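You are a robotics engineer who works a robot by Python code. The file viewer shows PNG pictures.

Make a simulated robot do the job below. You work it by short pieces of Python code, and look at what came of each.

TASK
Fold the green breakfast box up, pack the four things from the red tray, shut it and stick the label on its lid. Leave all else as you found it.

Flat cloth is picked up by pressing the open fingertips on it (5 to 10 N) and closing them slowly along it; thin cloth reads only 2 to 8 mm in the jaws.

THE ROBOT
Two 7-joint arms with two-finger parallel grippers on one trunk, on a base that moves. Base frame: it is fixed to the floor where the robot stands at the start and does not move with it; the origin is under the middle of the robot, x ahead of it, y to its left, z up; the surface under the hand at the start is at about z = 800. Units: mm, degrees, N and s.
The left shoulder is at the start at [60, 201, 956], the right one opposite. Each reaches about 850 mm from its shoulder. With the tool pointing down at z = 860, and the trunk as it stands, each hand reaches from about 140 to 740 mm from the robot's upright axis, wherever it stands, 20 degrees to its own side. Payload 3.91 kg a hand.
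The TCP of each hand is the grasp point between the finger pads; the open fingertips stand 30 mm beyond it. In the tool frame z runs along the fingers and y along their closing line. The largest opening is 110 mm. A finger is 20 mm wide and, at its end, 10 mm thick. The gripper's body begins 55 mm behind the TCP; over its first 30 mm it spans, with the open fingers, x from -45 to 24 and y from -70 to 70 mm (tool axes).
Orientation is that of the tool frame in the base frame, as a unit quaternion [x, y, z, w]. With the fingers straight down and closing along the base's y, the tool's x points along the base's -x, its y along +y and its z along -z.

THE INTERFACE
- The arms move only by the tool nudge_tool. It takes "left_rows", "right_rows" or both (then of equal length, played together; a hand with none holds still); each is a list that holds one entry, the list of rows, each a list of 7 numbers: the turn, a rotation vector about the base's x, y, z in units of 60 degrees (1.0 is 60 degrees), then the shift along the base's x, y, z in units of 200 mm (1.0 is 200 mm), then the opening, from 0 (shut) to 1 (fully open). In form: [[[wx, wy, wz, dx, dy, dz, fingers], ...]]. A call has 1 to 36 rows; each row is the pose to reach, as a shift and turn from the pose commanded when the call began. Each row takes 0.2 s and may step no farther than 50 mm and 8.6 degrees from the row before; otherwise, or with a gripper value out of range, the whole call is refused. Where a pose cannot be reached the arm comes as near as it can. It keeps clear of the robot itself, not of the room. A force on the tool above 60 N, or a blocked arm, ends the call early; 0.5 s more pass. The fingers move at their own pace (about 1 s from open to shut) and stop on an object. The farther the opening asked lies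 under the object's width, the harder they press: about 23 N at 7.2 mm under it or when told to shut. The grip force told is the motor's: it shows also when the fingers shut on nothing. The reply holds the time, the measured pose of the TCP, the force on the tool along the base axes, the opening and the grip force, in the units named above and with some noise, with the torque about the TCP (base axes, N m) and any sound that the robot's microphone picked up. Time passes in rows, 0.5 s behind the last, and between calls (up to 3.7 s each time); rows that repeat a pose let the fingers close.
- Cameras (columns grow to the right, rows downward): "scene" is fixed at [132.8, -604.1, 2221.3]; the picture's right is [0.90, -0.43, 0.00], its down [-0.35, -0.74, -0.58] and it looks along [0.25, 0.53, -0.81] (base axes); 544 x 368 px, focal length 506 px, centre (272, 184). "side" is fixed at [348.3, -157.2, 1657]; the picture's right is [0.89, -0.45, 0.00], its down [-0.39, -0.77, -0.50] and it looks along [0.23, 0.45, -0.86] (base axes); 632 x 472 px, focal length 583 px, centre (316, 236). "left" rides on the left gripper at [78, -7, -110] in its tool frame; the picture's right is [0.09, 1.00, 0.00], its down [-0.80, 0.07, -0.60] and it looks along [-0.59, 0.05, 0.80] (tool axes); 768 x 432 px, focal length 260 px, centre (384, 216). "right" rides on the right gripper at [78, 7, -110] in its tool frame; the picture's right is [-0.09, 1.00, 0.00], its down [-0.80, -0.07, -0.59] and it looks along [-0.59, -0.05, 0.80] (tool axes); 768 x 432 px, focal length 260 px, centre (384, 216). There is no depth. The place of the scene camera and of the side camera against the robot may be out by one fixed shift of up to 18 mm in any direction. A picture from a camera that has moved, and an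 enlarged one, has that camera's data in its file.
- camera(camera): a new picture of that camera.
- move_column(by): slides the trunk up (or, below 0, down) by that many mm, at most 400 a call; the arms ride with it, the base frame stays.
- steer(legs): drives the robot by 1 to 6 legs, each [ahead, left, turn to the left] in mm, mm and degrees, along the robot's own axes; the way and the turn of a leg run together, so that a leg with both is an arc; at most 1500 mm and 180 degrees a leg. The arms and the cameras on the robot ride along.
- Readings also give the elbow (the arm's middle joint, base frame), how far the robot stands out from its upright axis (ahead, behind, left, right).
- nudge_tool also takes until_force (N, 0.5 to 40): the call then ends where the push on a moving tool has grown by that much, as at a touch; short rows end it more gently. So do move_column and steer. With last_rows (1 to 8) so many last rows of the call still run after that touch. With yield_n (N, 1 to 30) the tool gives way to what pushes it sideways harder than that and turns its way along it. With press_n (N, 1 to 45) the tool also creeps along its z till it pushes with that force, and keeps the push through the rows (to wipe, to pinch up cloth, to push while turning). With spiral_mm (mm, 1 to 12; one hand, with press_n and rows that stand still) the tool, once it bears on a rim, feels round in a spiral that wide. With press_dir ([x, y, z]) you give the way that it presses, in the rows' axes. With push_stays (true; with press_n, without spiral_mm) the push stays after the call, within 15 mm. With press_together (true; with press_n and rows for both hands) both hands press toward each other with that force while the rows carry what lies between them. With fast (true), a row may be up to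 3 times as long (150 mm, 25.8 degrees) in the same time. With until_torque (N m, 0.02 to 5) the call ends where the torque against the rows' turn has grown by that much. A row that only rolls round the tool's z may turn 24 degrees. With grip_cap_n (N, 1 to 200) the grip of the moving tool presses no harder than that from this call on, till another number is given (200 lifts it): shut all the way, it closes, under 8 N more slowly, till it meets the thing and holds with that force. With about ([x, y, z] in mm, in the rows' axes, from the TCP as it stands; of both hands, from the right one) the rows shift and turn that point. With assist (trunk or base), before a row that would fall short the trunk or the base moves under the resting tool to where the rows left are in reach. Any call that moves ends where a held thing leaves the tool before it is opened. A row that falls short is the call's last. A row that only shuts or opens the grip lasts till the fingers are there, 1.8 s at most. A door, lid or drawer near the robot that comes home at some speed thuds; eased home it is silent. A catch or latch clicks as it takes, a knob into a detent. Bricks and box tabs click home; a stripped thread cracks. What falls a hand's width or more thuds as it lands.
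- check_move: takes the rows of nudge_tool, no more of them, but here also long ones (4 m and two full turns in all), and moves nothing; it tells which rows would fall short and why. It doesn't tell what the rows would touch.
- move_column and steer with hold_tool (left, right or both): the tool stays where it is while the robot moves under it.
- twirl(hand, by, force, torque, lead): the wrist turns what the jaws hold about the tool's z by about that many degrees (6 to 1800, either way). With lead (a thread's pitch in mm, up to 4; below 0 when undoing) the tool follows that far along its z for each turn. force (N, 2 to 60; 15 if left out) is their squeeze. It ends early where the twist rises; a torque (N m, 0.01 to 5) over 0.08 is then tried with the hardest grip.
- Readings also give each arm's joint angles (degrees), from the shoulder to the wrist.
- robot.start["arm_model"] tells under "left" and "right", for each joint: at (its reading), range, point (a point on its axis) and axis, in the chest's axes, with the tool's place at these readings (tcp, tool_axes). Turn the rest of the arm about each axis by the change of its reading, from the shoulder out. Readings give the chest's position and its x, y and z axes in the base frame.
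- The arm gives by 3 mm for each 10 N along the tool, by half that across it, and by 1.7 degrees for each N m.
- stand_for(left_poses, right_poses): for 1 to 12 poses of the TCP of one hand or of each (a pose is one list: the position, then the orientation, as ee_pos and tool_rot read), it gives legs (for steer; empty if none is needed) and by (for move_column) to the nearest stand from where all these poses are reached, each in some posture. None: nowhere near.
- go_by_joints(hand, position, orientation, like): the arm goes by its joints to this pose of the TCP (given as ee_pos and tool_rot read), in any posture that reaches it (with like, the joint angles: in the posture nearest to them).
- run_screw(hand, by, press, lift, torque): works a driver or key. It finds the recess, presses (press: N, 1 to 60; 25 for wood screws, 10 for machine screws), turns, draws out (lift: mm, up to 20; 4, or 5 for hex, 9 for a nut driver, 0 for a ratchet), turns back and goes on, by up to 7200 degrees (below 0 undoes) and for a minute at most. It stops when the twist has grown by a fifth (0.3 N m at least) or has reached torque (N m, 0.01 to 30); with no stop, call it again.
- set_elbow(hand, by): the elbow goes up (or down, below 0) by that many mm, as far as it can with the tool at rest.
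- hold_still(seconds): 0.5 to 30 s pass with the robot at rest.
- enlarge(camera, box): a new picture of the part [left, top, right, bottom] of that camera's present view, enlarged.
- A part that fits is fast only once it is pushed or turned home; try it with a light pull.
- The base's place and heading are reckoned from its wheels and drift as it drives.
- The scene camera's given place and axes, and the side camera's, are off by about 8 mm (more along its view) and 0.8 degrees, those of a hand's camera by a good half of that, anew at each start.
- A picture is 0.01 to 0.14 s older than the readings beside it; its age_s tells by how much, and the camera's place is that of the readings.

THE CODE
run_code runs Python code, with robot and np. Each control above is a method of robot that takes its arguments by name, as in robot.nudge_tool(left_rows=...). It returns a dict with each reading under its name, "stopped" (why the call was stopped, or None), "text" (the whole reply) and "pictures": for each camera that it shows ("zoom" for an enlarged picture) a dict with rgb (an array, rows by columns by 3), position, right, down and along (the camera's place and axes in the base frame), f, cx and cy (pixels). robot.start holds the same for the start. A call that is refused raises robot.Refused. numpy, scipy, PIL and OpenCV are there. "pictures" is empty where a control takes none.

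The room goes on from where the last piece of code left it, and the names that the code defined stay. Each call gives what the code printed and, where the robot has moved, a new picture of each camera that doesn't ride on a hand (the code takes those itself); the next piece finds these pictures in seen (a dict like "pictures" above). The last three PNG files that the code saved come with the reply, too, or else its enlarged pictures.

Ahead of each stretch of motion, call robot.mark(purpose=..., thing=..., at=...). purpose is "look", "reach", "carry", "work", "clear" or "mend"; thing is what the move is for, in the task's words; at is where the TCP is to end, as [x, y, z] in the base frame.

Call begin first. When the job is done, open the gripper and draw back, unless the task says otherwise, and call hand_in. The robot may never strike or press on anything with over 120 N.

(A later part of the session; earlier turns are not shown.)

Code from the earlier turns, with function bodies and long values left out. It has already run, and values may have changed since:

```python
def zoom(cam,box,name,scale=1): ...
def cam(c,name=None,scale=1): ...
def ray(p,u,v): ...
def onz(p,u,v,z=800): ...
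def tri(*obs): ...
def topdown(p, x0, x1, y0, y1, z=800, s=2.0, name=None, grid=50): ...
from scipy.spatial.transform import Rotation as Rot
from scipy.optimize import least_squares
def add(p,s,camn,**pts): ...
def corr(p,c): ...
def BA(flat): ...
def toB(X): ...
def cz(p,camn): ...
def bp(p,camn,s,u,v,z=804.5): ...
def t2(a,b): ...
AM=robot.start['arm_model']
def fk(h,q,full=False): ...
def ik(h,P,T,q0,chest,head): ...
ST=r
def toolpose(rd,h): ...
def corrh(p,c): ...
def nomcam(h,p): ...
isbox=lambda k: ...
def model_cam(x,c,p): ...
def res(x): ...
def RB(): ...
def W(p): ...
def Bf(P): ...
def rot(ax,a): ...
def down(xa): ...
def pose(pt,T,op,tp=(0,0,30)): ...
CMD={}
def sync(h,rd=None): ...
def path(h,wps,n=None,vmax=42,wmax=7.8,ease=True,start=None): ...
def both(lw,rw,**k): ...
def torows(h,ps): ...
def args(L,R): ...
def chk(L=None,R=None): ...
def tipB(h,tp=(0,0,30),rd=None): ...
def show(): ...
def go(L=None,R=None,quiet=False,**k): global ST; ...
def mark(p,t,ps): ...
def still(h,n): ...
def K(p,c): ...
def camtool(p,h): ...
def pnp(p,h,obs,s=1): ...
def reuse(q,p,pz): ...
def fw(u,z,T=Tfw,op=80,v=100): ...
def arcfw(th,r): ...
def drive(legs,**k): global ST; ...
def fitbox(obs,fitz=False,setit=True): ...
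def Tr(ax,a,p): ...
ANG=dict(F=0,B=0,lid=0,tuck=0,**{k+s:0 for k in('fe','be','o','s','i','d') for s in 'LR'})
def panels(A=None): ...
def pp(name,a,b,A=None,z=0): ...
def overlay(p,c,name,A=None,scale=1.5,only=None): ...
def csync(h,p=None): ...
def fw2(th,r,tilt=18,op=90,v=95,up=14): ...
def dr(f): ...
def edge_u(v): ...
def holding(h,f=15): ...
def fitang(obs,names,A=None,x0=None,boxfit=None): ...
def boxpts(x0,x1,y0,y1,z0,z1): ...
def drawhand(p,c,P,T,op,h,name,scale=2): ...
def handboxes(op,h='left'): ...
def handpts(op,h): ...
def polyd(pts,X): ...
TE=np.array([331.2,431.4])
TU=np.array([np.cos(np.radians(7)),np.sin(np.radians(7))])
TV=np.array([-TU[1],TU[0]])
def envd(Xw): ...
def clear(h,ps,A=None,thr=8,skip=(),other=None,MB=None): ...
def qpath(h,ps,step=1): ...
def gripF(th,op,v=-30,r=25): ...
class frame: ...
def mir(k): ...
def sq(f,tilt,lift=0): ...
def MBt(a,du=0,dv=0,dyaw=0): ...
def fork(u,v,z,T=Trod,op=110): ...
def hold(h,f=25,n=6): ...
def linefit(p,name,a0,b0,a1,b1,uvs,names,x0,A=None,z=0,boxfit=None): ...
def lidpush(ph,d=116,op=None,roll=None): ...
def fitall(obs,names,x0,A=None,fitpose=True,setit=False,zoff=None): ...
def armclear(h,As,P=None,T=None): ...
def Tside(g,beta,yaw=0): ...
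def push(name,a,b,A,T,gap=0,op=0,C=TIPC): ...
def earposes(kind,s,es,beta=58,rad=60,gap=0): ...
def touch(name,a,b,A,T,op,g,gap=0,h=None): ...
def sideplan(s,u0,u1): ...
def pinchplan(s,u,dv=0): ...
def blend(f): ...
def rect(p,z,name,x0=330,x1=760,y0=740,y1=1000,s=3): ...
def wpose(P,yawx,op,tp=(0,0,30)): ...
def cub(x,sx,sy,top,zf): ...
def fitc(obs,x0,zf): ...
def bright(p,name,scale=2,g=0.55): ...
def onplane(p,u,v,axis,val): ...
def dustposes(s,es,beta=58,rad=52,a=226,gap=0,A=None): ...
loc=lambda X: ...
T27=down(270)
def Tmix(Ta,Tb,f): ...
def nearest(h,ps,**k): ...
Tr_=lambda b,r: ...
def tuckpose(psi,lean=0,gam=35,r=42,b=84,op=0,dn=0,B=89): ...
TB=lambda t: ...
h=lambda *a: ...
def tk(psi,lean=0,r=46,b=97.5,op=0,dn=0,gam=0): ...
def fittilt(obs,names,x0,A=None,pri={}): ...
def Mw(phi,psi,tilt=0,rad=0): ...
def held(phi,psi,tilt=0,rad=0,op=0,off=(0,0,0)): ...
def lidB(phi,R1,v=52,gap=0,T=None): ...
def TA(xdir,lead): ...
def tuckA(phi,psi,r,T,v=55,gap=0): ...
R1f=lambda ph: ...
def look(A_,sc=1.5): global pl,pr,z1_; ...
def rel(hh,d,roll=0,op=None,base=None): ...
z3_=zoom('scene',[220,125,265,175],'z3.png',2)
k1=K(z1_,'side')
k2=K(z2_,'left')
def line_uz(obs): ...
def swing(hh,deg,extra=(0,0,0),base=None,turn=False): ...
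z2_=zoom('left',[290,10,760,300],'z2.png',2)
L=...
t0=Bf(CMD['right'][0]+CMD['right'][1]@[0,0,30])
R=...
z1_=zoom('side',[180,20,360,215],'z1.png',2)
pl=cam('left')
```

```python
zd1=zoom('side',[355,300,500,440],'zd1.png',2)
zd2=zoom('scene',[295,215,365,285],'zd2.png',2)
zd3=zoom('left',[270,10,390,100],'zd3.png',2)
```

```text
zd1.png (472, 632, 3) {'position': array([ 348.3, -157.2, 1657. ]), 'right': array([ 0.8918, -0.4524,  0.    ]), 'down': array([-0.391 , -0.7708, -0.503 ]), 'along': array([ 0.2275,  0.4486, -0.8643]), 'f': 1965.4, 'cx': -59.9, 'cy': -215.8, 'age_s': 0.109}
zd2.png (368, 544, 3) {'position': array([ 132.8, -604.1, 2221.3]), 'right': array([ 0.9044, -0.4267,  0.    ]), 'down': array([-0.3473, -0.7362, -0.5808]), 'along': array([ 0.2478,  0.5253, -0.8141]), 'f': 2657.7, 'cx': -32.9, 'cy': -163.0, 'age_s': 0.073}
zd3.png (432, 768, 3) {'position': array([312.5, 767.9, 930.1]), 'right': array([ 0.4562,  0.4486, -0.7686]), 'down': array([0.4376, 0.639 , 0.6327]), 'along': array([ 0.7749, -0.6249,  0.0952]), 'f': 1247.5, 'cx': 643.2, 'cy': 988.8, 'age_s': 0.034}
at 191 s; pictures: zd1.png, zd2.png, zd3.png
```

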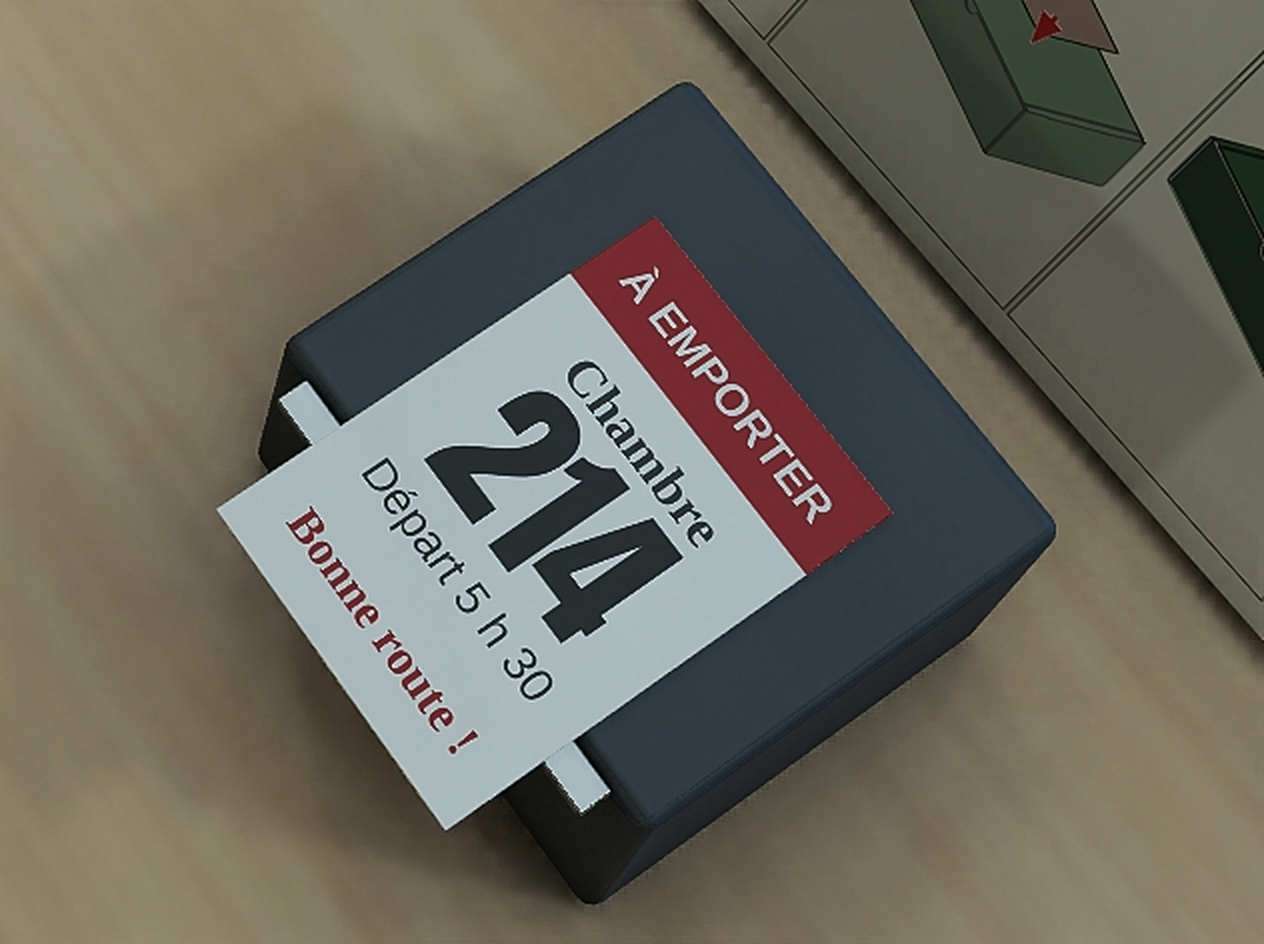

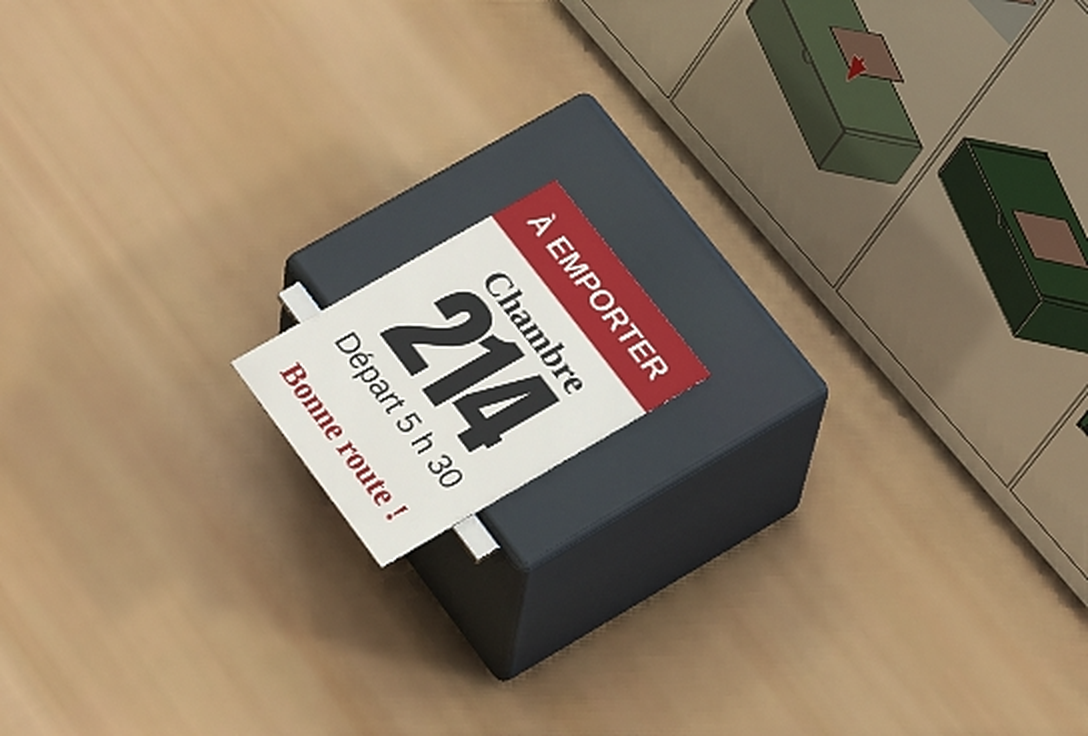

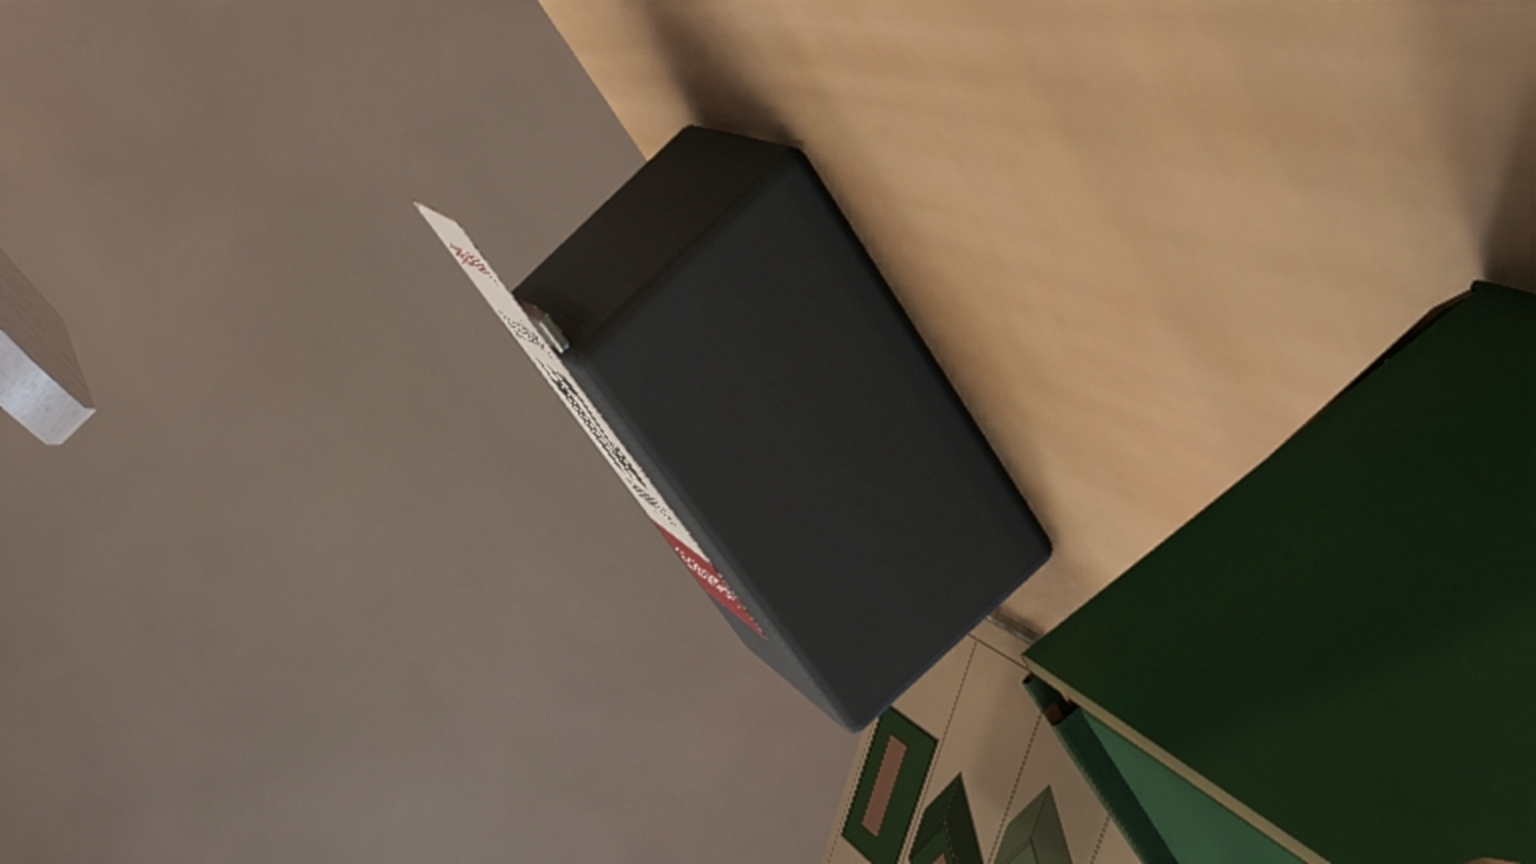

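```python
d1=K(zd1,'side');d2=K(zd2,'scene');d3=K(zd3,'left')
LB={}
for nm,obs in {'FL':[(d1,216,509),(d2,231,361),(d3,458,221)],'FR':[(d1,446,830),(d2,384,567),(d3,414,201)],'BL':[(d1,657,216),(d2,557,180),(d3,769,641)],'BR':[(d1,895,513),(d2,711,373)],
 'barL front':[(d1,278,400),(d2,279,294),(d3,556,340)],'barR front':[(d1,585,811),(d2,481,560)],'disp top FL':[(d1,288,343),(d2,288,259),(d3,592,362)],'disp bot FL':[(d1,258,457),(d3,803,148)],'disp top BL':[(d1,687,82),(d2,585,93),(d3,855,731)]}.items():
    X,e=tri(*[(p,u/2,v/2) for p,u,v in obs]); LB[nm]=X; print(nm,X.round(1),e)
for z_ in(873,875,877): print(z_,[onz(d1,u/2,v/2,z_).round(1) for u,v in[(216,509),(446,830),(657,216),(895,513),(278,400),(585,811)]])
print(ST['text'])
```

```text
FL [503.7  24.8 876.7] [array([-2.7,  3. ]), array([-3.1,  2.3]), array([3.7, 8.8])]
FR [513.1 -50.7 877.1] [array([-2.4,  4.4]), array([-3.9,  1.8]), array([4.1, 8.7])]
BL [616.7  38.4 876.4] [array([-1.6,  3.6]), array([-2.6,  2. ]), array([2. , 6.7])]
BR [627.5 -35.7 877.2] [array([ 0.4, -0.3]), array([-0.5,  0.3])]
barL front [528.   40.  874.7] [array([0.3, 0.4]), array([-1.1,  0.5]), array([0.5, 1.2])]
barR front [542.3 -57.7 871.7] [array([ 0.5, -0.2]), array([-0.5,  0.2])]
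disp top FL [535.4  50.1 872.1] [array([-1.5,  2. ]), array([-2.1,  1.6]), array([2.1, 5.6])]
disp bot FL [533.   48.7 801. ] [array([-3.8,  3.5]), array([2.1, 5.4])]
disp top BL [639.4  62.1 873.8] [array([-1.9,  3.5]), array([-2.3,  2.2]), array([1.8, 6.9])]
873 [array([506. ,  26.3, 873. ]), array([515.6, -49.1, 873. ]), array([619.3,  40.3, 873. ]), array([628.8, -35.1, 873. ]), array([528.4,  40.7, 873. ]), array([541.7, -57.9, 873. ])]
875 [array([505.6,  25.8, 875. ]), array([515.2, -49.3, 875. ]), array([618.6,  39.8, 875. ]), array([628. , -35.4, 875. ]), array([527.9,  40.2, 875. ]), array([541.2, -58.1, 875. ])]
877 [array([505.2,  25.4, 877. ]), array([514.7, -49.6, 877. ]), array([617.9,  39.3, 877. ]), array([627.3, -35.7, 877. ]), array([527.4,  39.6, 877. ]), array([540.7, -58.4, 877. ])]
time_s: 191.1
left_ee_pos: [415.5, 681.3, 941.8]
left_tool_rot: [0.133, 0.795, -0.503, 0.312]
left_wrist_force: [-0.4, 0.3, -0.8]
left_ft_torque: [-0.01, -0.02, 0.01]
left_opening: 0.0
left_finger_force: 18.4
left_joint angles: [76.1, 29.3, 69.6, 128.0, 41.3, 40.7, -72.8]
left_elbow: [103.0, 975.5, 1176.2]
right_ee_pos: [546.2, 605.7, 909.1]
right_tool_rot: [0.756, -0.655, 0.001, -0.001]
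right_wrist_force: [-0.4, -0.4, 2.2]
right_ft_torque: [-0.02, 0.01, -0.04]
right_opening: 0.2
right_finger_force: 17.2
right_joint angles: [-14.7, 50.0, 31.0, 75.1, -40.0, 77.6, -37.5]
right_elbow: [395.2, 339.7, 1184.0]
left joints allow a turn about the tool's z of: [200.0, -260.0]
right joints allow a turn about the tool's z of: [270.0, -150.0]
trunk travel left (down, up): [-399.0, 191.0]
robot x, y, heading: [58.5, 510.8, 6.9]
stands out: [550.0, 287.0, 535.0, 289.0]
chest position: [62.8, 514.3, 954.3]
chest axes: [[0.9924, 0.1234, -0.0017], [-0.1234, 0.9924, -0.0008], [0.0016, 0.001, 1.0]]
at 191 s; pictures: none, as the robot has not moved
```

```python
LBc=np.array([510.4,-11.8]); LByaw=7.2
def TL(pitch,yaw=0):
    "right tool, jaws upright, pointing ahead; pitch down; yaw to the left; in the label's axes"
    return rot('z',yaw)@rot('y',pitch-90)@T27
def dpose(pt,T,op):
    with frame(c=LBc,yaw=LByaw,z=876.): return pose(pt,T,op)
def chkq(L,R):
    return robot.check_move(**args(L,R))['text']
for yaw in(0,20,35):
  for pit in(15,30):
    g=dpose((18,0,0),TL(3,yaw),30); pre=dpose((-40,-10,10),TL(10,yaw),30)
    up=pose((-11,30,130),TB(10),0)
    R1_=path('right',[up,dpose((-60,250,90),TL(45,yaw/2),30),pre,g],n=14)
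    lay=pose((-40,-20,92),rot('y',pit)@TL(0,yaw),0)
    R2_=path('right',[dpose((-20,0,50),TL(15,yaw),0),pose((-70,-280,160),TL(pit,yaw),0),lay],start=g,n=14)
    print('yaw',yaw,'pitch',pit,chkq(None,R1_+R2_)); qpath('right',R1_+R2_,14)
```

```text
yaw 0 pitch 15 every row is in reach
([-56.0, -82.0, -82.0, 106.0, -20.0, 19.0, -170.0], np.float64(8.7))
([-83.0, 54.0, -46.0, 137.0, 47.0, -48.0, -86.0], np.float64(0.0))
yaw 0 pitch 30 every row is in reach
([-56.0, -82.0, -82.0, 106.0, -20.0, 19.0, -170.0], np.float64(8.7))
([-22.0, 32.0, 23.0, 132.0, 64.0, -63.0, -137.0], np.float64(0.0))
yaw 20 pitch 15 right hand would fall short: row 14, 27, 28 (row 14: joint 2, 7 at its end (1 is at the shoulder); short by 29.0 mm and 3.0 degrees; another posture of the arm reaches the last pose; with assist the robot looks for a place from which the rows are in reach)
([-64.0, -82.0, -78.0, 87.0, -20.0, 50.0, -170.0], np.float64(20.8))
([-127.0, -68.0, -107.0, 146.0, 10.0, -66.0, -170.0], np.float64(47.9))
yaw 20 pitch 30 right hand would fall short: row 14 (row 14: joint 2, 7 at its end (1 is at the shoulder); short by 29.0 mm and 3.0 degrees; another posture of the arm reaches the last pose; with assist the robot looks for a place from which the rows are in reach)
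([-64.0, -82.0, -78.0, 87.0, -20.0, 50.0, -170.0], np.float64(20.8))
([-56.0, 26.0, -34.0, 139.0, 8.0, -35.0, -88.0], np.float64(0.0))
yaw 35 pitch 15 right hand would fall short: row 13, 14 (row 13: joint 2, 7 at its end (1 is at the shoulder); short by 7.0 mm and 1.0 degrees; another posture of the arm reaches the last pose; with assist the robot looks for a place from which the rows are in reach)
([-73.0, -82.0, -75.0, 71.0, -22.0, 73.0, -170.0], np.float64(27.6))
([-127.0, -67.0, -108.0, 142.0, 8.0, -51.0, -170.0], np.float64(2.3))
yaw 35 pitch 30 right hand would fall short: row 13, 14 (row 13: joint 2, 7 at its end (1 is at the shoulder); short by 7.0 mm and 1.0 degrees; another posture of the arm reaches the last pose; with assist the robot looks for a place from which the rows are in reach)
([-73.0, -82.0, -75.0, 71.0, -22.0, 73.0, -170.0], np.float64(27.6))
([-127.0, -55.0, -101.0, 138.0, 35.0, -40.0, -170.0], np.float64(6.7))
at 191 s; pictures: scene, side
```

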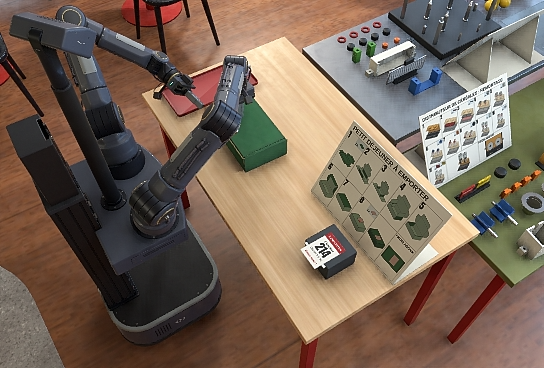

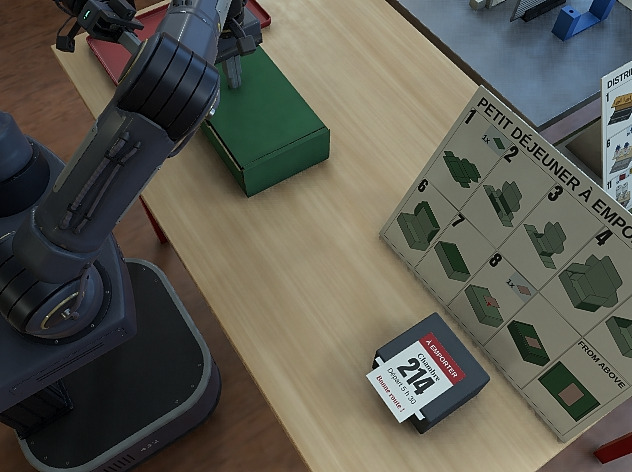

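```python
def elbow_of(h,q,chest,head):
    M=AM[h]; R=np.eye(3); t=np.zeros(3)
    for i in range(3):
        ax=np.array(M['axis'][i]); p=np.array(M['point'][i]); Ri=Rot.from_rotvec(ax*np.radians(q[i]-M['at'][i])).as_matrix()
        t=t+R@(p-Ri@p); R=R@Ri
    return chest+rot('z',head)@(R@np.array(M['point'][3])+t)
ch=np.array(ST['chest position']); hd_=7.1
print(elbow_of('right',ST['right_joint angles'],ch,hd_).round(0),ST['right_elbow'])
def ikfix(h,P,T,q0,q3,chest,head):
    Rz=rot('z',head); Pc=Rz.T@(np.array(P)-chest); Tc=Rz.T@T
    def r(q):
        p,t=fk(h,q); return np.concatenate([(p-Pc),Rot.from_matrix(t@Tc.T).as_rotvec()*300,[(q[2]-q3)*3]])
    s=least_squares(r,q0); return s.x,np.linalg.norm(s.fun)
wrap=lambda q:((np.array(q)+180)%360-180)
for nm,ps in(('grasp',dpose((18,0,0),TL(3,0),30)),('lay',pose((-40,-20,92),TL(20,0),0))):
    for q3 in(-30,0,20,40,60,80):
        q,e=ikfix('right',ps[0],ps[1],np.array([20,20,q3,110,60,50,-120.]),q3,ch,hd_)
        print(nm,wrap(q).round(0),round(e,1),elbow_of('right',q,ch,hd_).round(0))
```

```text
[ 396.  339. 1181.] [395.2, 339.7, 1184.0]
grasp [ 52.  34. -30. 105. 109.  90. 117.] 0.0 [ 290.  101. 1167.]
grasp [ 75.  31.   0. 105. 100.  77. 113.] 0.0 [ 223.   72. 1171.]
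grasp [ 90.  32.  20. 105.  94.  68. 112.] 0.0 [ 179.   56. 1162.]
grasp [104.  37.  40. 105.  87.  58. 112.] 0.0 [ 130.   39. 1141.]
grasp [-147. -107.   60.  105. -148.  124. -162.] 0.0 [432. 227. 800.]
grasp [-155.  -87.   80.  105.  178.  130.  169.] 0.0 [467. 219. 924.]
lay [ -69.   41.  -30.  136.   53.  -52. -105.] 0.0 [ 212.  436. 1265.]
lay [ -42.   36.    0.  136.   54.  -67. -118.] 0.0 [ 289.  372. 1256.]
lay [ -24.   38.   20.  136.   53.  -77. -125.] 0.0 [ 336.  335. 1233.]
lay [  -7.   45.   40.  136.   50.  -88. -134.] 0.0 [ 388.  296. 1189.]
lay [   8.   60.   60.  136.   42. -103. -149.] 0.0 [ 446.  259. 1098.]
lay [  76. -126.   80.  136.  -53.  -51.   55.] 0.0 [ 41. 627. 858.]
at 191 s; pictures: none, as the robot has not moved
```

```python
ANG.update(B=92.5,lid=88.5,tuck=88,F=87,dL=89,dR=95)
def fkw(h,q): 
    p,t,pts=fk(h,q,True); Rz=rot('z',hd_); return ch+Rz@p,Rz@t,ch+pts@Rz.T
upR=pose((-30,20,150),rot('x',4)@TB(14),34)
qu,e=ik('right',upR[0],upR[1],np.array(ST['right_joint angles']),ch,hd_); print(qu.round(0),e)
preL=dpose((-32,0,8),TL(8,0),34)
for q3 in(-20,0,20,35):
    qg,e=ikfix('right',preL[0],preL[1],np.array([75,31,q3,105,-80,-77,-67.]),q3,ch,hd_); print('q3',q3,qg.round(0),round(e,1),elbow_of('right',qg,ch,hd_).round(0))
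    ps=[]
    for s_ in np.linspace(0,1,11):
        P_,T_,pts=fkw('right',qu+(qg-qu)*s_); ps.append((P_,T_,34))
    tips=np.array([p+t@[0,0,30] for p,t,o in ps]); print('  tip a,b,z',[((np.r_[(X[:2]-TE)@TU,(X[:2]-TE)@TV,X[2]-801]).round(0)).astype(int).tolist() for X in tips])
    nearest('right',ps,thr=60)
```

```text
[-12.  32.  33.  90. -42.  69. -31.] 0.0010479683957805735
q3 -20 [ 65.  26. -20. 108. -83. -84. -62.] 0.0 [ 235.   99. 1193.]
  tip a,b,z [[215, 111, 153], [286, 57, 128], [341, -13, 107], [375, -93, 90], [386, -175, 76], [375, -254, 66], [344, -323, 59], [297, -380, 56], [236, -423, 58], [166, -450, 67], [92, -462, 83]]
right near: {'tip+/lid': (9.0, 2), 'tip-/B': (45.7, 2), 'tip-/lid': (45.8, 2), 'fin+/lid': (28.4, 2), 'tip+/B': (10.5, 2), 'tip+/beR': (24.4, 2), 'tip+/oR': (24.9, 2), 'tip+/sR': (20.2, 2), 'tip+/iR': (19.9, 2), 'tip+/dR': (15.6, 2), 'tip-/beR': (51.2, 2), 'tip-/oR': (47.0, 2), 'tip-/sR': (47.6, 2), 'tip-/iR': (48.2, 2), 'tip-/dR': (47.0, 2), 'fin+/B': (34.7, 2), 'fin+/beR': (39.7, 2), 'fin+/oR': (36.5, 2), 'fin+/sR': (33.1, 2), 'fin+/iR': (33.7, 2), 'fin+/dR': (30.9, 2), 'fin-/B': (56.6, 2), 'fin-/lid': (55.9, 2), 'fin-/oR': (58.3, 2), 'fin-/sR': (57.6, 2), 'fin-/iR': (58.7, 2), 'fin-/dR': (57.1, 2), 'car+/oR': (57.5, 3), 'car+/sR': (57.4, 3), 'body/lid': (54.9, 3), 'body/beR': (57.5, 3), 'body/oR': (50.4, 3), 'body/sR': (49.9, 3), 'body/iR': (53.5, 3), 'body/dR': (55.1, 3), 'tip+/table': (29.8, 7), 'tip+/stand': (0.0, 5), 'tip-/stand': (0.0, 5), 'fin+/stand': (0.0, 5), 'fin-/stand': (0.0, 5), 'car+/stand': (27.6, 5), 'car-/stand': (14.1, 4), 'body/stand': (10.6, 4), 'sb/stand': (40.9, 5), 'fin+/table': (35.5, 8), 'cam/disp': (-4.6, 7), 'car+/table': (44.8, 8), 'body/table': (26.5, 8), 'body/disp': (-5.5, 8), 'arm/disp': (11.8, 7), 'wrist/disp':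 (-1.1, 7), 'tip+/disp': (-31.6, 8), 'tip-/disp': (-4.8, 8), 'fin+/disp': (-31.2, 8), 'fin-/disp': (3.0, 8), 'car+/disp': (-19.1, 8), 'car-/disp': (16.1, 8), 'sb/disp': (1.4, 8), 'wrist/table': (56.4, 9)}
q3 0 [ 81.  25.  -0. 108. -88. -76. -63.] 0.0 [ 196.   88. 1194.]
  tip a,b,z [[215, 111, 153], [285, 55, 131], [339, -17, 112], [372, -97, 96], [382, -179, 84], [371, -257, 74], [341, -327, 66], [294, -383, 63], [234, -425, 63], [165, -451, 70], [92, -462, 83]]
right near: {'tip+/lid': (13.8, 2), 'tip-/B': (47.9, 2), 'tip-/lid': (47.8, 2), 'fin+/lid': (33.3, 2), 'tip+/B': (15.6, 2), 'tip+/beR': (25.7, 2), 'tip+/oR': (25.0, 2), 'tip+/sR': (20.8, 2), 'tip+/iR': (21.0, 2), 'tip+/dR': (17.3, 2), 'tip-/beR': (53.0, 2), 'tip-/oR': (48.6, 2), 'tip-/sR': (49.2, 2), 'tip-/iR': (50.0, 2), 'tip-/dR': (48.8, 2), 'fin+/B': (39.8, 2), 'fin+/beR': (43.2, 2), 'fin+/oR': (39.2, 2), 'fin+/sR': (36.3, 2), 'fin+/iR': (37.2, 2), 'fin+/dR': (34.9, 2), 'fin-/lid': (59.7, 2), 'body/oR': (58.5, 3), 'body/sR': (58.0, 3), 'tip+/stand': (0.0, 5), 'tip-/stand': (0.0, 5), 'fin+/stand': (0.0, 5), 'fin-/stand': (0.0, 5), 'car+/stand': (34.0, 5), 'car-/stand': (12.7, 4), 'body/stand': (16.1, 4), 'sb/stand': (47.2, 5), 'tip+/table': (36.7, 7), 'cam/disp': (1.6, 7), 'fin+/table': (40.9, 8), 'body/table': (30.6, 9), 'body/disp': (-4.7, 7), 'arm/disp': (18.2, 7), 'wrist/disp': (2.6, 7), 'tip+/disp': (-32.8, 8), 'tip-/disp': (0.6, 8), 'fin+/disp': (-32.5, 8), 'fin-/disp': (8.3, 8), 'car+/table': (50.1, 8), 'car+/disp': (-16.5, 8), 'car-/disp': (21.4, 8), 'sb/disp': (3.9, 8), 'wrist/table': (59.4, 9)}
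q3 20 [ 97.  26.  20. 108. -93. -69. -63.] 0.0 [ 157.   78. 1189.]
  tip a,b,z [[215, 111, 153], [284, 53, 132], [337, -19, 114], [369, -99, 98], [379, -182, 86], [367, -260, 76], [337, -329, 69], [290, -385, 66], [232, -427, 66], [164, -452, 71], [92, -462, 83]]
right near: {'tip+/lid': (15.5, 2), 'tip-/B': (47.5, 2), 'tip-/lid': (47.4, 2), 'tip+/B': (17.9, 2), 'tip+/beR': (26.0, 2), 'tip+/oR': (24.6, 2), 'tip+/sR': (20.7, 2), 'tip+/iR': (21.1, 2), 'tip+/dR': (17.9, 2), 'tip-/beR': (52.4, 2), 'tip-/oR': (48.0, 2), 'tip-/sR': (48.6, 2), 'tip-/iR': (49.5, 2), 'tip-/dR': (48.4, 2), 'fin+/B': (42.5, 2), 'fin+/lid': (35.1, 2), 'fin+/beR': (44.5, 2), 'fin+/oR': (40.0, 2), 'fin+/sR': (37.4, 2), 'fin+/iR': (38.4, 2), 'fin+/dR': (36.4, 2), 'tip+/stand': (0.0, 5), 'tip-/stand': (0.0, 5), 'fin+/stand': (0.0, 5), 'fin-/stand': (0.0, 5), 'car+/stand': (36.5, 4), 'car-/stand': (13.6, 4), 'body/stand': (19.4, 4), 'sb/stand': (51.5, 5), 'tip+/table': (39.5, 8), 'cam/disp': (3.4, 7), 'fin+/table': (43.4, 8), 'car+/disp': (-13.9, 8), 'body/table': (32.1, 9), 'body/disp': (-6.2, 7), 'arm/disp': (20.5, 7), 'wrist/disp': (5.2, 7), 'tip+/disp': (-34.1, 8), 'tip-/disp': (3.1, 8), 'fin+/disp': (-33.8, 8), 'fin-/disp': (10.9, 8), 'car+/table': (52.1, 9), 'car-/disp': (23.9, 8), 'sb/disp': (6.3, 8)}
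q3 35 [109.  29.  35. 108. -97. -63. -62.] 0.0 [ 124.   69. 1180.]
  tip a,b,z [[215, 111, 153], [283, 53, 131], [334, -20, 112], [366, -100, 96], [375, -182, 84], [364, -260, 74], [334, -329, 67], [288, -386, 64], [230, -427, 66], [163, -453, 72], [92, -462, 83]]
right near: {'tip+/lid': (14.6, 2), 'tip-/B': (45.1, 2), 'tip-/lid': (45.0, 2), 'fin+/lid': (34.3, 2), 'tip+/B': (18.0, 2), 'tip+/beR': (24.9, 2), 'tip+/oR': (23.3, 2), 'tip+/sR': (19.4, 2), 'tip+/iR': (19.8, 2), 'tip+/dR': (16.7, 2), 'tip-/beR': (50.0, 2), 'tip-/oR': (45.5, 2), 'tip-/sR': (46.1, 2), 'tip-/iR': (47.1, 2), 'tip-/dR': (46.0, 2), 'fin+/B': (42.8, 2), 'fin+/beR': (43.7, 2), 'fin+/oR': (38.9, 2), 'fin+/sR': (36.4, 2), 'fin+/iR': (37.4, 2), 'fin+/dR': (35.6, 2), 'fin-/B': (59.5, 2), 'fin-/lid': (58.8, 2), 'tip+/stand': (0.0, 5), 'tip-/stand': (0.0, 5), 'fin+/stand': (0.0, 5), 'fin-/stand': (0.0, 5), 'car+/stand': (37.9, 4), 'car-/stand': (14.3, 4), 'body/stand': (20.1, 4), 'sb/stand': (53.0, 5), 'tip+/table': (38.5, 7), 'cam/disp': (1.5, 7), 'fin+/table': (43.1, 8), 'car+/disp': (-13.0, 8), 'body/table': (32.1, 9), 'body/disp': (-6.4, 7), 'arm/disp': (19.1, 7), 'wrist/disp': (5.1, 7), 'tip+/disp': (-34.2, 8), 'tip-/disp': (2.6, 8), 'fin+/disp': (-33.9, 8), 'fin-/disp': (10.3, 7), 'car+/table': (52.2, 9), 'car-/disp': (23.6, 8), 'sb/disp': (7.8, 8)}
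at 191 s; pictures: none, as the robot has not moved
```

```python
def tpose(a,b,z,T,op):
    with frame(c=TE,yaw=7.0,z=801.): return pose((a,b,z),T,op)
def envmin(ps):
    m=(1e9,)
    for i,(P,T,op) in enumerate(ps):
        X=np.concatenate([v[::3] for v in HP.values()])@T.T+P; d=envd(X)
        Xb=Bf(X); d['box']=np.linalg.norm(np.maximum(np.abs(Xb-[0,0,40])-[92,130,42],0),axis=1).min()
        for k,v in d.items():
            if v<m[0]: m=(round(float(v)),k,i)
    return m
HP=handpts(34,'right')
preL=dpose((-45,0,14),TL(10,0),34)
q0=np.array(ST['right_joint angles'],float)
for (a,b,z) in[(60,-250,200),(40,-330,180),(80,-300,240),(20,-380,170),(100,-200,250)]:
  for pit in(75,55):
    S_=tpose(a,b,z,TL(pit,-10),34)
    ps=path('right',[pose((-25,30,135),TB(5),20),S_],n=12); q=q0.copy()
    for P,T,_ in ps: q,e=ik('right',P,T,q,ch,hd_)
    qg,e2=ikfix('right',preL[0],preL[1],np.array([80,25,q[2],108,-88,-76,-63.]),np.clip(q[2],-10,20),ch,hd_)
    js=[fkw('right',q+(qg-q)*s_)[:2]+(34,) for s_ in np.linspace(0,1,13)]
    tips=np.array([p+t@[0,0,30] for p,t,o in js])
    print((a,b,z,pit),'qS',q.round(0),round(e,1),'qg',qg.round(0),'rows',envmin(ps[2:]),'joint',envmin(js[:-1]),'len',np.linalg.norm(np.diff(tips,axis=0),axis=1).sum().round(0),np.linalg.norm(tips[-1]-tips[0]).round(0))
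```

```text
(60, -250, 200, 75) qS [ 15. -19.   1. 111. -19.  68. -93.] 0.0 qg [ 83.  22.   1. 109. -91. -76. -61.] rows (64, 'box', 0) joint (16, 'disp', 9) len 410.0 240.0
(60, -250, 200, 55) qS [  0. -33. -11. 125. -28.  50. -87.] 0.0 qg [ 75.  23. -10. 109. -88. -79. -61.] rows (62, 'box', 0) joint (26, 'disp', 10) len 390.0 240.0
(40, -330, 180, 75) qS [  20.  -16.  -12.  107.  -15.   64. -111.] 0.0 qg [ 75.  23. -10. 109. -88. -79. -61.] rows (62, 'box', 0) joint (42, 'disp', 10) len 378.0 165.0
(40, -330, 180, 55) qS [  -1.  -32.  -29.  120.  -24.   47. -107.] 0.0 qg [ 75.  23. -10. 109. -88. -79. -61.] rows (60, 'box', 0) joint (39, 'disp', 10) len 354.0 165.0
(80, -300, 240, 75) qS [  19.  -13.   -1.   97.  -16.   75. -102.] 0.0 qg [ 82.  22.  -1. 109. -90. -76. -61.] rows (73, 'box', 0) joint (29, 'disp', 10) len 434.0 221.0
(80, -300, 240, 55) qS [  2. -27. -15. 111. -21.  54. -99.] 0.0 qg [ 75.  23. -10. 109. -88. -79. -61.] rows (71, 'box', 0) joint (29, 'disp', 10) len 397.0 221.0
(20, -380, 170, 75) qS [  22.  -13.  -21.  103.  -11.   63. -123.] 0.0 qg [ 75.  23. -10. 109. -88. -79. -61.] rows (60, 'box', 0) joint (51, 'disp', 10) len 389.0 129.0
(20, -380, 170, 55) qS [  -4.  -32.  -41.  115.  -22.   48. -118.] 0.0 qg [ 75.  23. -10. 109. -88. -79. -61.] rows (57, 'box', 0) joint (47, 'disp', 10) len 370.0 129.0
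(100, -200, 250, 75) qS [ 12. -13.  12. 101. -20.  77. -80.] 0.0 qg [ 93.  23.  12. 109. -93. -72. -61.] rows (68, 'box', 0) joint (7, 'disp', 10) len 495.0 308.0
(100, -200, 250, 55) qS [  1. -26.   4. 116. -27.  56. -75.] 0.0 qg [ 86.  22.   4. 109. -91. -75. -61.] rows (67, 'box', 0) joint (14, 'disp', 10) len 464.0 308.0
at 191 s; pictures: none, as the robot has not moved
```

```python
S_=pose((-30,25,150),TB(8),34)
q=q0.copy()
for P,T,_ in path('right',[S_],n=4): q,e=ik('right',P,T,q,ch,hd_)
qS=q.copy(); print(qS.round(0))
for (a,b,z,pit,yw) in[(150,-100,170,25,-15),(130,-180,170,20,-15),(110,-250,160,20,-15),(90,-320,150,15,-10),(90,-320,190,15,-20),(70,-380,160,15,-10),(70,-400,200,15,-20)]:
    E_=tpose(a,b,z,TL(pit,yw),34)
    for q3 in(0,20):
        qe,e2=ikfix('right',E_[0],E_[1],np.array([40,10,q3,125,-50,-60,-70.]),q3,ch,hd_)
        js=[fkw('right',qS+(qe-qS)*s_)[:2]+(34,) for s_ in np.linspace(0,1,15)]
        tips=np.array([p+t@[0,0,30] for p,t,o in js]); dv=tips[-1]-tips[0]; dev=np.linalg.norm(np.cross(tips-tips[0],dv/np.linalg.norm(dv)),axis=1).max()
        print((a,b,z,pit,yw),'qe',qe.round(0),round(e2,1),'joint',envmin(js),'len',np.linalg.norm(np.diff(tips,axis=0),axis=1).sum().round(0),np.linalg.norm(dv).round(0),'dev',dev.round(0),'zmin',(tips[:,2].min()-801).round(0))
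```

```text
[-15.  37.  32.  82. -40.  78. -33.]
(150, -100, 170, 25, -15) qe [ -29.   -6.   -0.  147.   71.  -52. -150.] 0.0 joint (60, 'box', 2) len 506.0 226.0 dev 100.0 zmin 150.0
(150, -100, 170, 25, -15) qe [  -8.   -6.   20.  147.   71.  -50. -149.] 0.0 joint (62, 'box', 1) len 491.0 226.0 dev 100.0 zmin 151.0
(130, -180, 170, 20, -15) qe [   0.  -19.   -0.  153.   37.  -35. -137.] 0.0 joint (54, 'box', 3) len 354.0 309.0 dev 33.0 zmin 148.0
(130, -180, 170, 20, -15) qe [  25.  -21.   20.  153.   25.  -30. -122.] 0.0 joint (55, 'box', 5) len 322.0 309.0 dev 25.0 zmin 149.0
(110, -250, 160, 20, -15) qe [ 36. -22.  -0. 151. -33. -28. -84.] 0.0 joint (30, 'box', 5) len 434.0 381.0 dev 89.0 zmin 125.0
(110, -250, 160, 20, -15) qe [ 63. -24.  20. 151. -46. -36. -68.] 0.0 joint (41, 'box', 5) len 457.0 381.0 dev 106.0 zmin 136.0
(90, -320, 150, 15, -10) qe [ 69.  -9.   0. 142. -72. -57. -65.] 0.0 joint (21, 'box', 4) len 616.0 454.0 dev 172.0 zmin 99.0
(90, -320, 150, 15, -10) qe [ 91. -10.  20. 142. -72. -60. -64.] 0.0 joint (25, 'box', 3) len 620.0 454.0 dev 175.0 zmin 109.0
(90, -320, 190, 15, -20) qe [ 57. -22.   0. 145. -58. -39. -63.] 0.0 joint (40, 'box', 4) len 569.0 455.0 dev 142.0 zmin 135.0
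(90, -320, 190, 15, -20) qe [ 84. -24.  20. 145. -62. -50. -55.] 0.0 joint (46, 'box', 3) len 590.0 455.0 dev 154.0 zmin 143.0
(70, -380, 160, 15, -10) qe [ 79.  -5.  -0. 132. -83. -63. -56.] 0.0 joint (6, 'stand', 6) len 723.0 517.0 dev 209.0 zmin 111.0
(70, -380, 160, 15, -10) qe [100.  -6.  20. 132. -82. -65. -56.] 0.0 joint (9, 'stand', 6) len 726.0 517.0 dev 210.0 zmin 118.0
(70, -400, 200, 15, -20) qe [ 74. -14.   0. 132. -76. -51. -49.] 0.0 joint (27, 'stand', 6) len 715.0 538.0 dev 194.0 zmin 136.0
(70, -400, 200, 15, -20) qe [ 98. -16.  20. 132. -75. -58. -47.] 0.0 joint (30, 'stand', 6) len 725.0 538.0 dev 199.0 zmin 140.0
at 191 s; pictures: none, as the robot has not moved
```

```python
ch0=ch.copy()
S_=pose((-30,25,165),TB(8),34)
q=q0.copy()
for P,T,_ in path('right',[S_],n=4): q,e=ik('right',P,T,q,ch,hd_)
qS=q.copy()
preL=dpose((-48,0,16),TL(10,0),34); gr=dpose((18,0,0),TL(3,0),34); lay=pose((-40,-20,92),TL(15,0),0)
for da,db in[(-120,-100),(-140,-180),(-160,-150),(-160,-250),(-190,-200)]:
    ch=ch0+np.r_[TU*da+TV*db,0]
    for q3 in(20,):
        qg,e2=ikfix('right',preL[0],preL[1],np.array([60,10,q3,120,-70,-60,-63.]),q3,ch,hd_)
        js=[fkw('right',qS+(qg-qS)*s_)[:2]+(34,) for s_ in np.linspace(0,1,15)]
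        tips=np.array([p+t@[0,0,30] for p,t,o in js]); dv=tips[-1]-tips[0]; dev=np.linalg.norm(np.cross(tips-tips[0],dv/np.linalg.norm(dv)),axis=1).max()
        q=qg.copy(); qq=[]
        for P,T,_ in path('right',[gr,dpose((-5,0,50),TL(15,0),0),pose((-55,-280,140),TL(15,0),0),lay],start=preL,n=20): q,e=ik('right',P,T,q,ch,hd_); qq.append(q)
        qq=np.array(qq)
        print((da,db),'qg',qg.round(0),'joint',envmin(js[:-1]),'len',np.linalg.norm(np.diff(tips,axis=0),axis=1).sum().round(0),np.linalg.norm(dv).round(0),'dev',dev.round(0),'zmin',(tips[:,2].min()-801).round(0),'| lay',qq[-1].round(0),'max q4',qq[:,3].max().round(0),'q6',qq[:,5].max().round(0))
ch=ch0
```

```text
(-120, -100) qg [ 76.  21.  20. 121. -69. -55. -77.] joint (-9, 'disp', 11) len 619.0 485.0 dev 164.0 zmin 62.0 | lay [ -18.   59.   30.  105.   44.  -79. -143.] max q4 131.0 q6 -37.0
(-140, -180) qg [ 64.  20.  20. 132. -51. -55. -93.] joint (5, 'disp', 11) len 506.0 405.0 dev 132.0 zmin 55.0 | lay [ -27.   67.   29.   88.   48.  -77. -149.] max q4 131.0 q6 -37.0
(-160, -150) qg [ 65.  22.  20. 125. -54. -52. -88.] joint (8, 'disp', 11) len 537.0 435.0 dev 136.0 zmin 61.0 | lay [ -25.   64.   25.   90.   48.  -73. -147.] max q4 126.0 q6 -35.0
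(-160, -250) qg [  50.   23.   20.  137.  -31.  -58. -107.] joint (21, 'disp', 12) len 424.0 338.0 dev 112.0 zmin 58.0 | lay [ -34.   76.   28.   70.   52.  -74. -156.] max q4 132.0 q6 -40.0
(-190, -200) qg [ 54.  24.  20. 127. -39. -51. -98.] joint (21, 'disp', 12) len 473.0 389.0 dev 118.0 zmin 63.0 | lay [ -30.   71.   23.   75.   51.  -68. -153.] max q4 122.0 q6 -34.0
at 191 s; pictures: none, as the robot has not moved
```

```python
TLp=rot('y',-15)@Tside(1,25)
Lw=[pose((-95,190,150),Tmix(RB().T@CMD['left'][1],TLp,.45),0),pose((-5,300,160),TLp,0)]
L=path('left',Lw)
R=path('right',[pose((-11,56,90),T27,0),pose((-18,45,130),TB(3),20),pose((-30,25,170),TB(8),34)],n=7)
nearest('left',L,thr=25,other=R); print(len(L),chkq(L,R))
mark('clear','lid of the box',R[-1])
go(L,R)
z1_=zoom('side',[180,20,360,215],'z1.png',2); bright(z1_,'z1.png',2,.7)
pr=cam('right','r.png',1.5); pl=cam('left','l.png',1.5)
```

```text
left near: {}
7 every row is in reach
stopped: None | ["left joints allow a turn about the tool's z of: [200.0, -190.0]", "right joints allow a turn about the tool's z of: [270.0, -150.0]"]
left tipB [ -4.9 301.4 159. ] err [-0.1  1.4 -1.1] [ 0.1 -0.3 -0. ] F [ 0.6  0.9 -0.4] M [0.   0.02 0.03] op 0.0 17.7 q [46.9, 21.9, 46.7, 84.4, -9.6, 67.6, -9.4]
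right tipB [-30.   24.8 169.4] err [ 0.1 -0.1 -0.6] [-0.3  0.1  0.2] F [ 0.2 -0.3  0.5] M [-0.01  0.    0.02] op 33.8 0.1 q [-16.0, 35.8, 32.1, 79.9, -38.8, 81.0, -34.5]
z1.png (472, 632, 3) {'position': array([ 348.3, -157.2, 1657. ]), 'right': array([ 0.8918, -0.4524,  0.    ]), 'down': array([-0.391 , -0.7708, -0.503 ]), 'along': array([ 0.2275,  0.4486, -0.8643]), 'f': 1411.1, 'cx': 427.3, 'cy': 522.8, 'age_s': 0.06}
at 193 s; pictures: scene, side, z1.png, r.png, l.png
```

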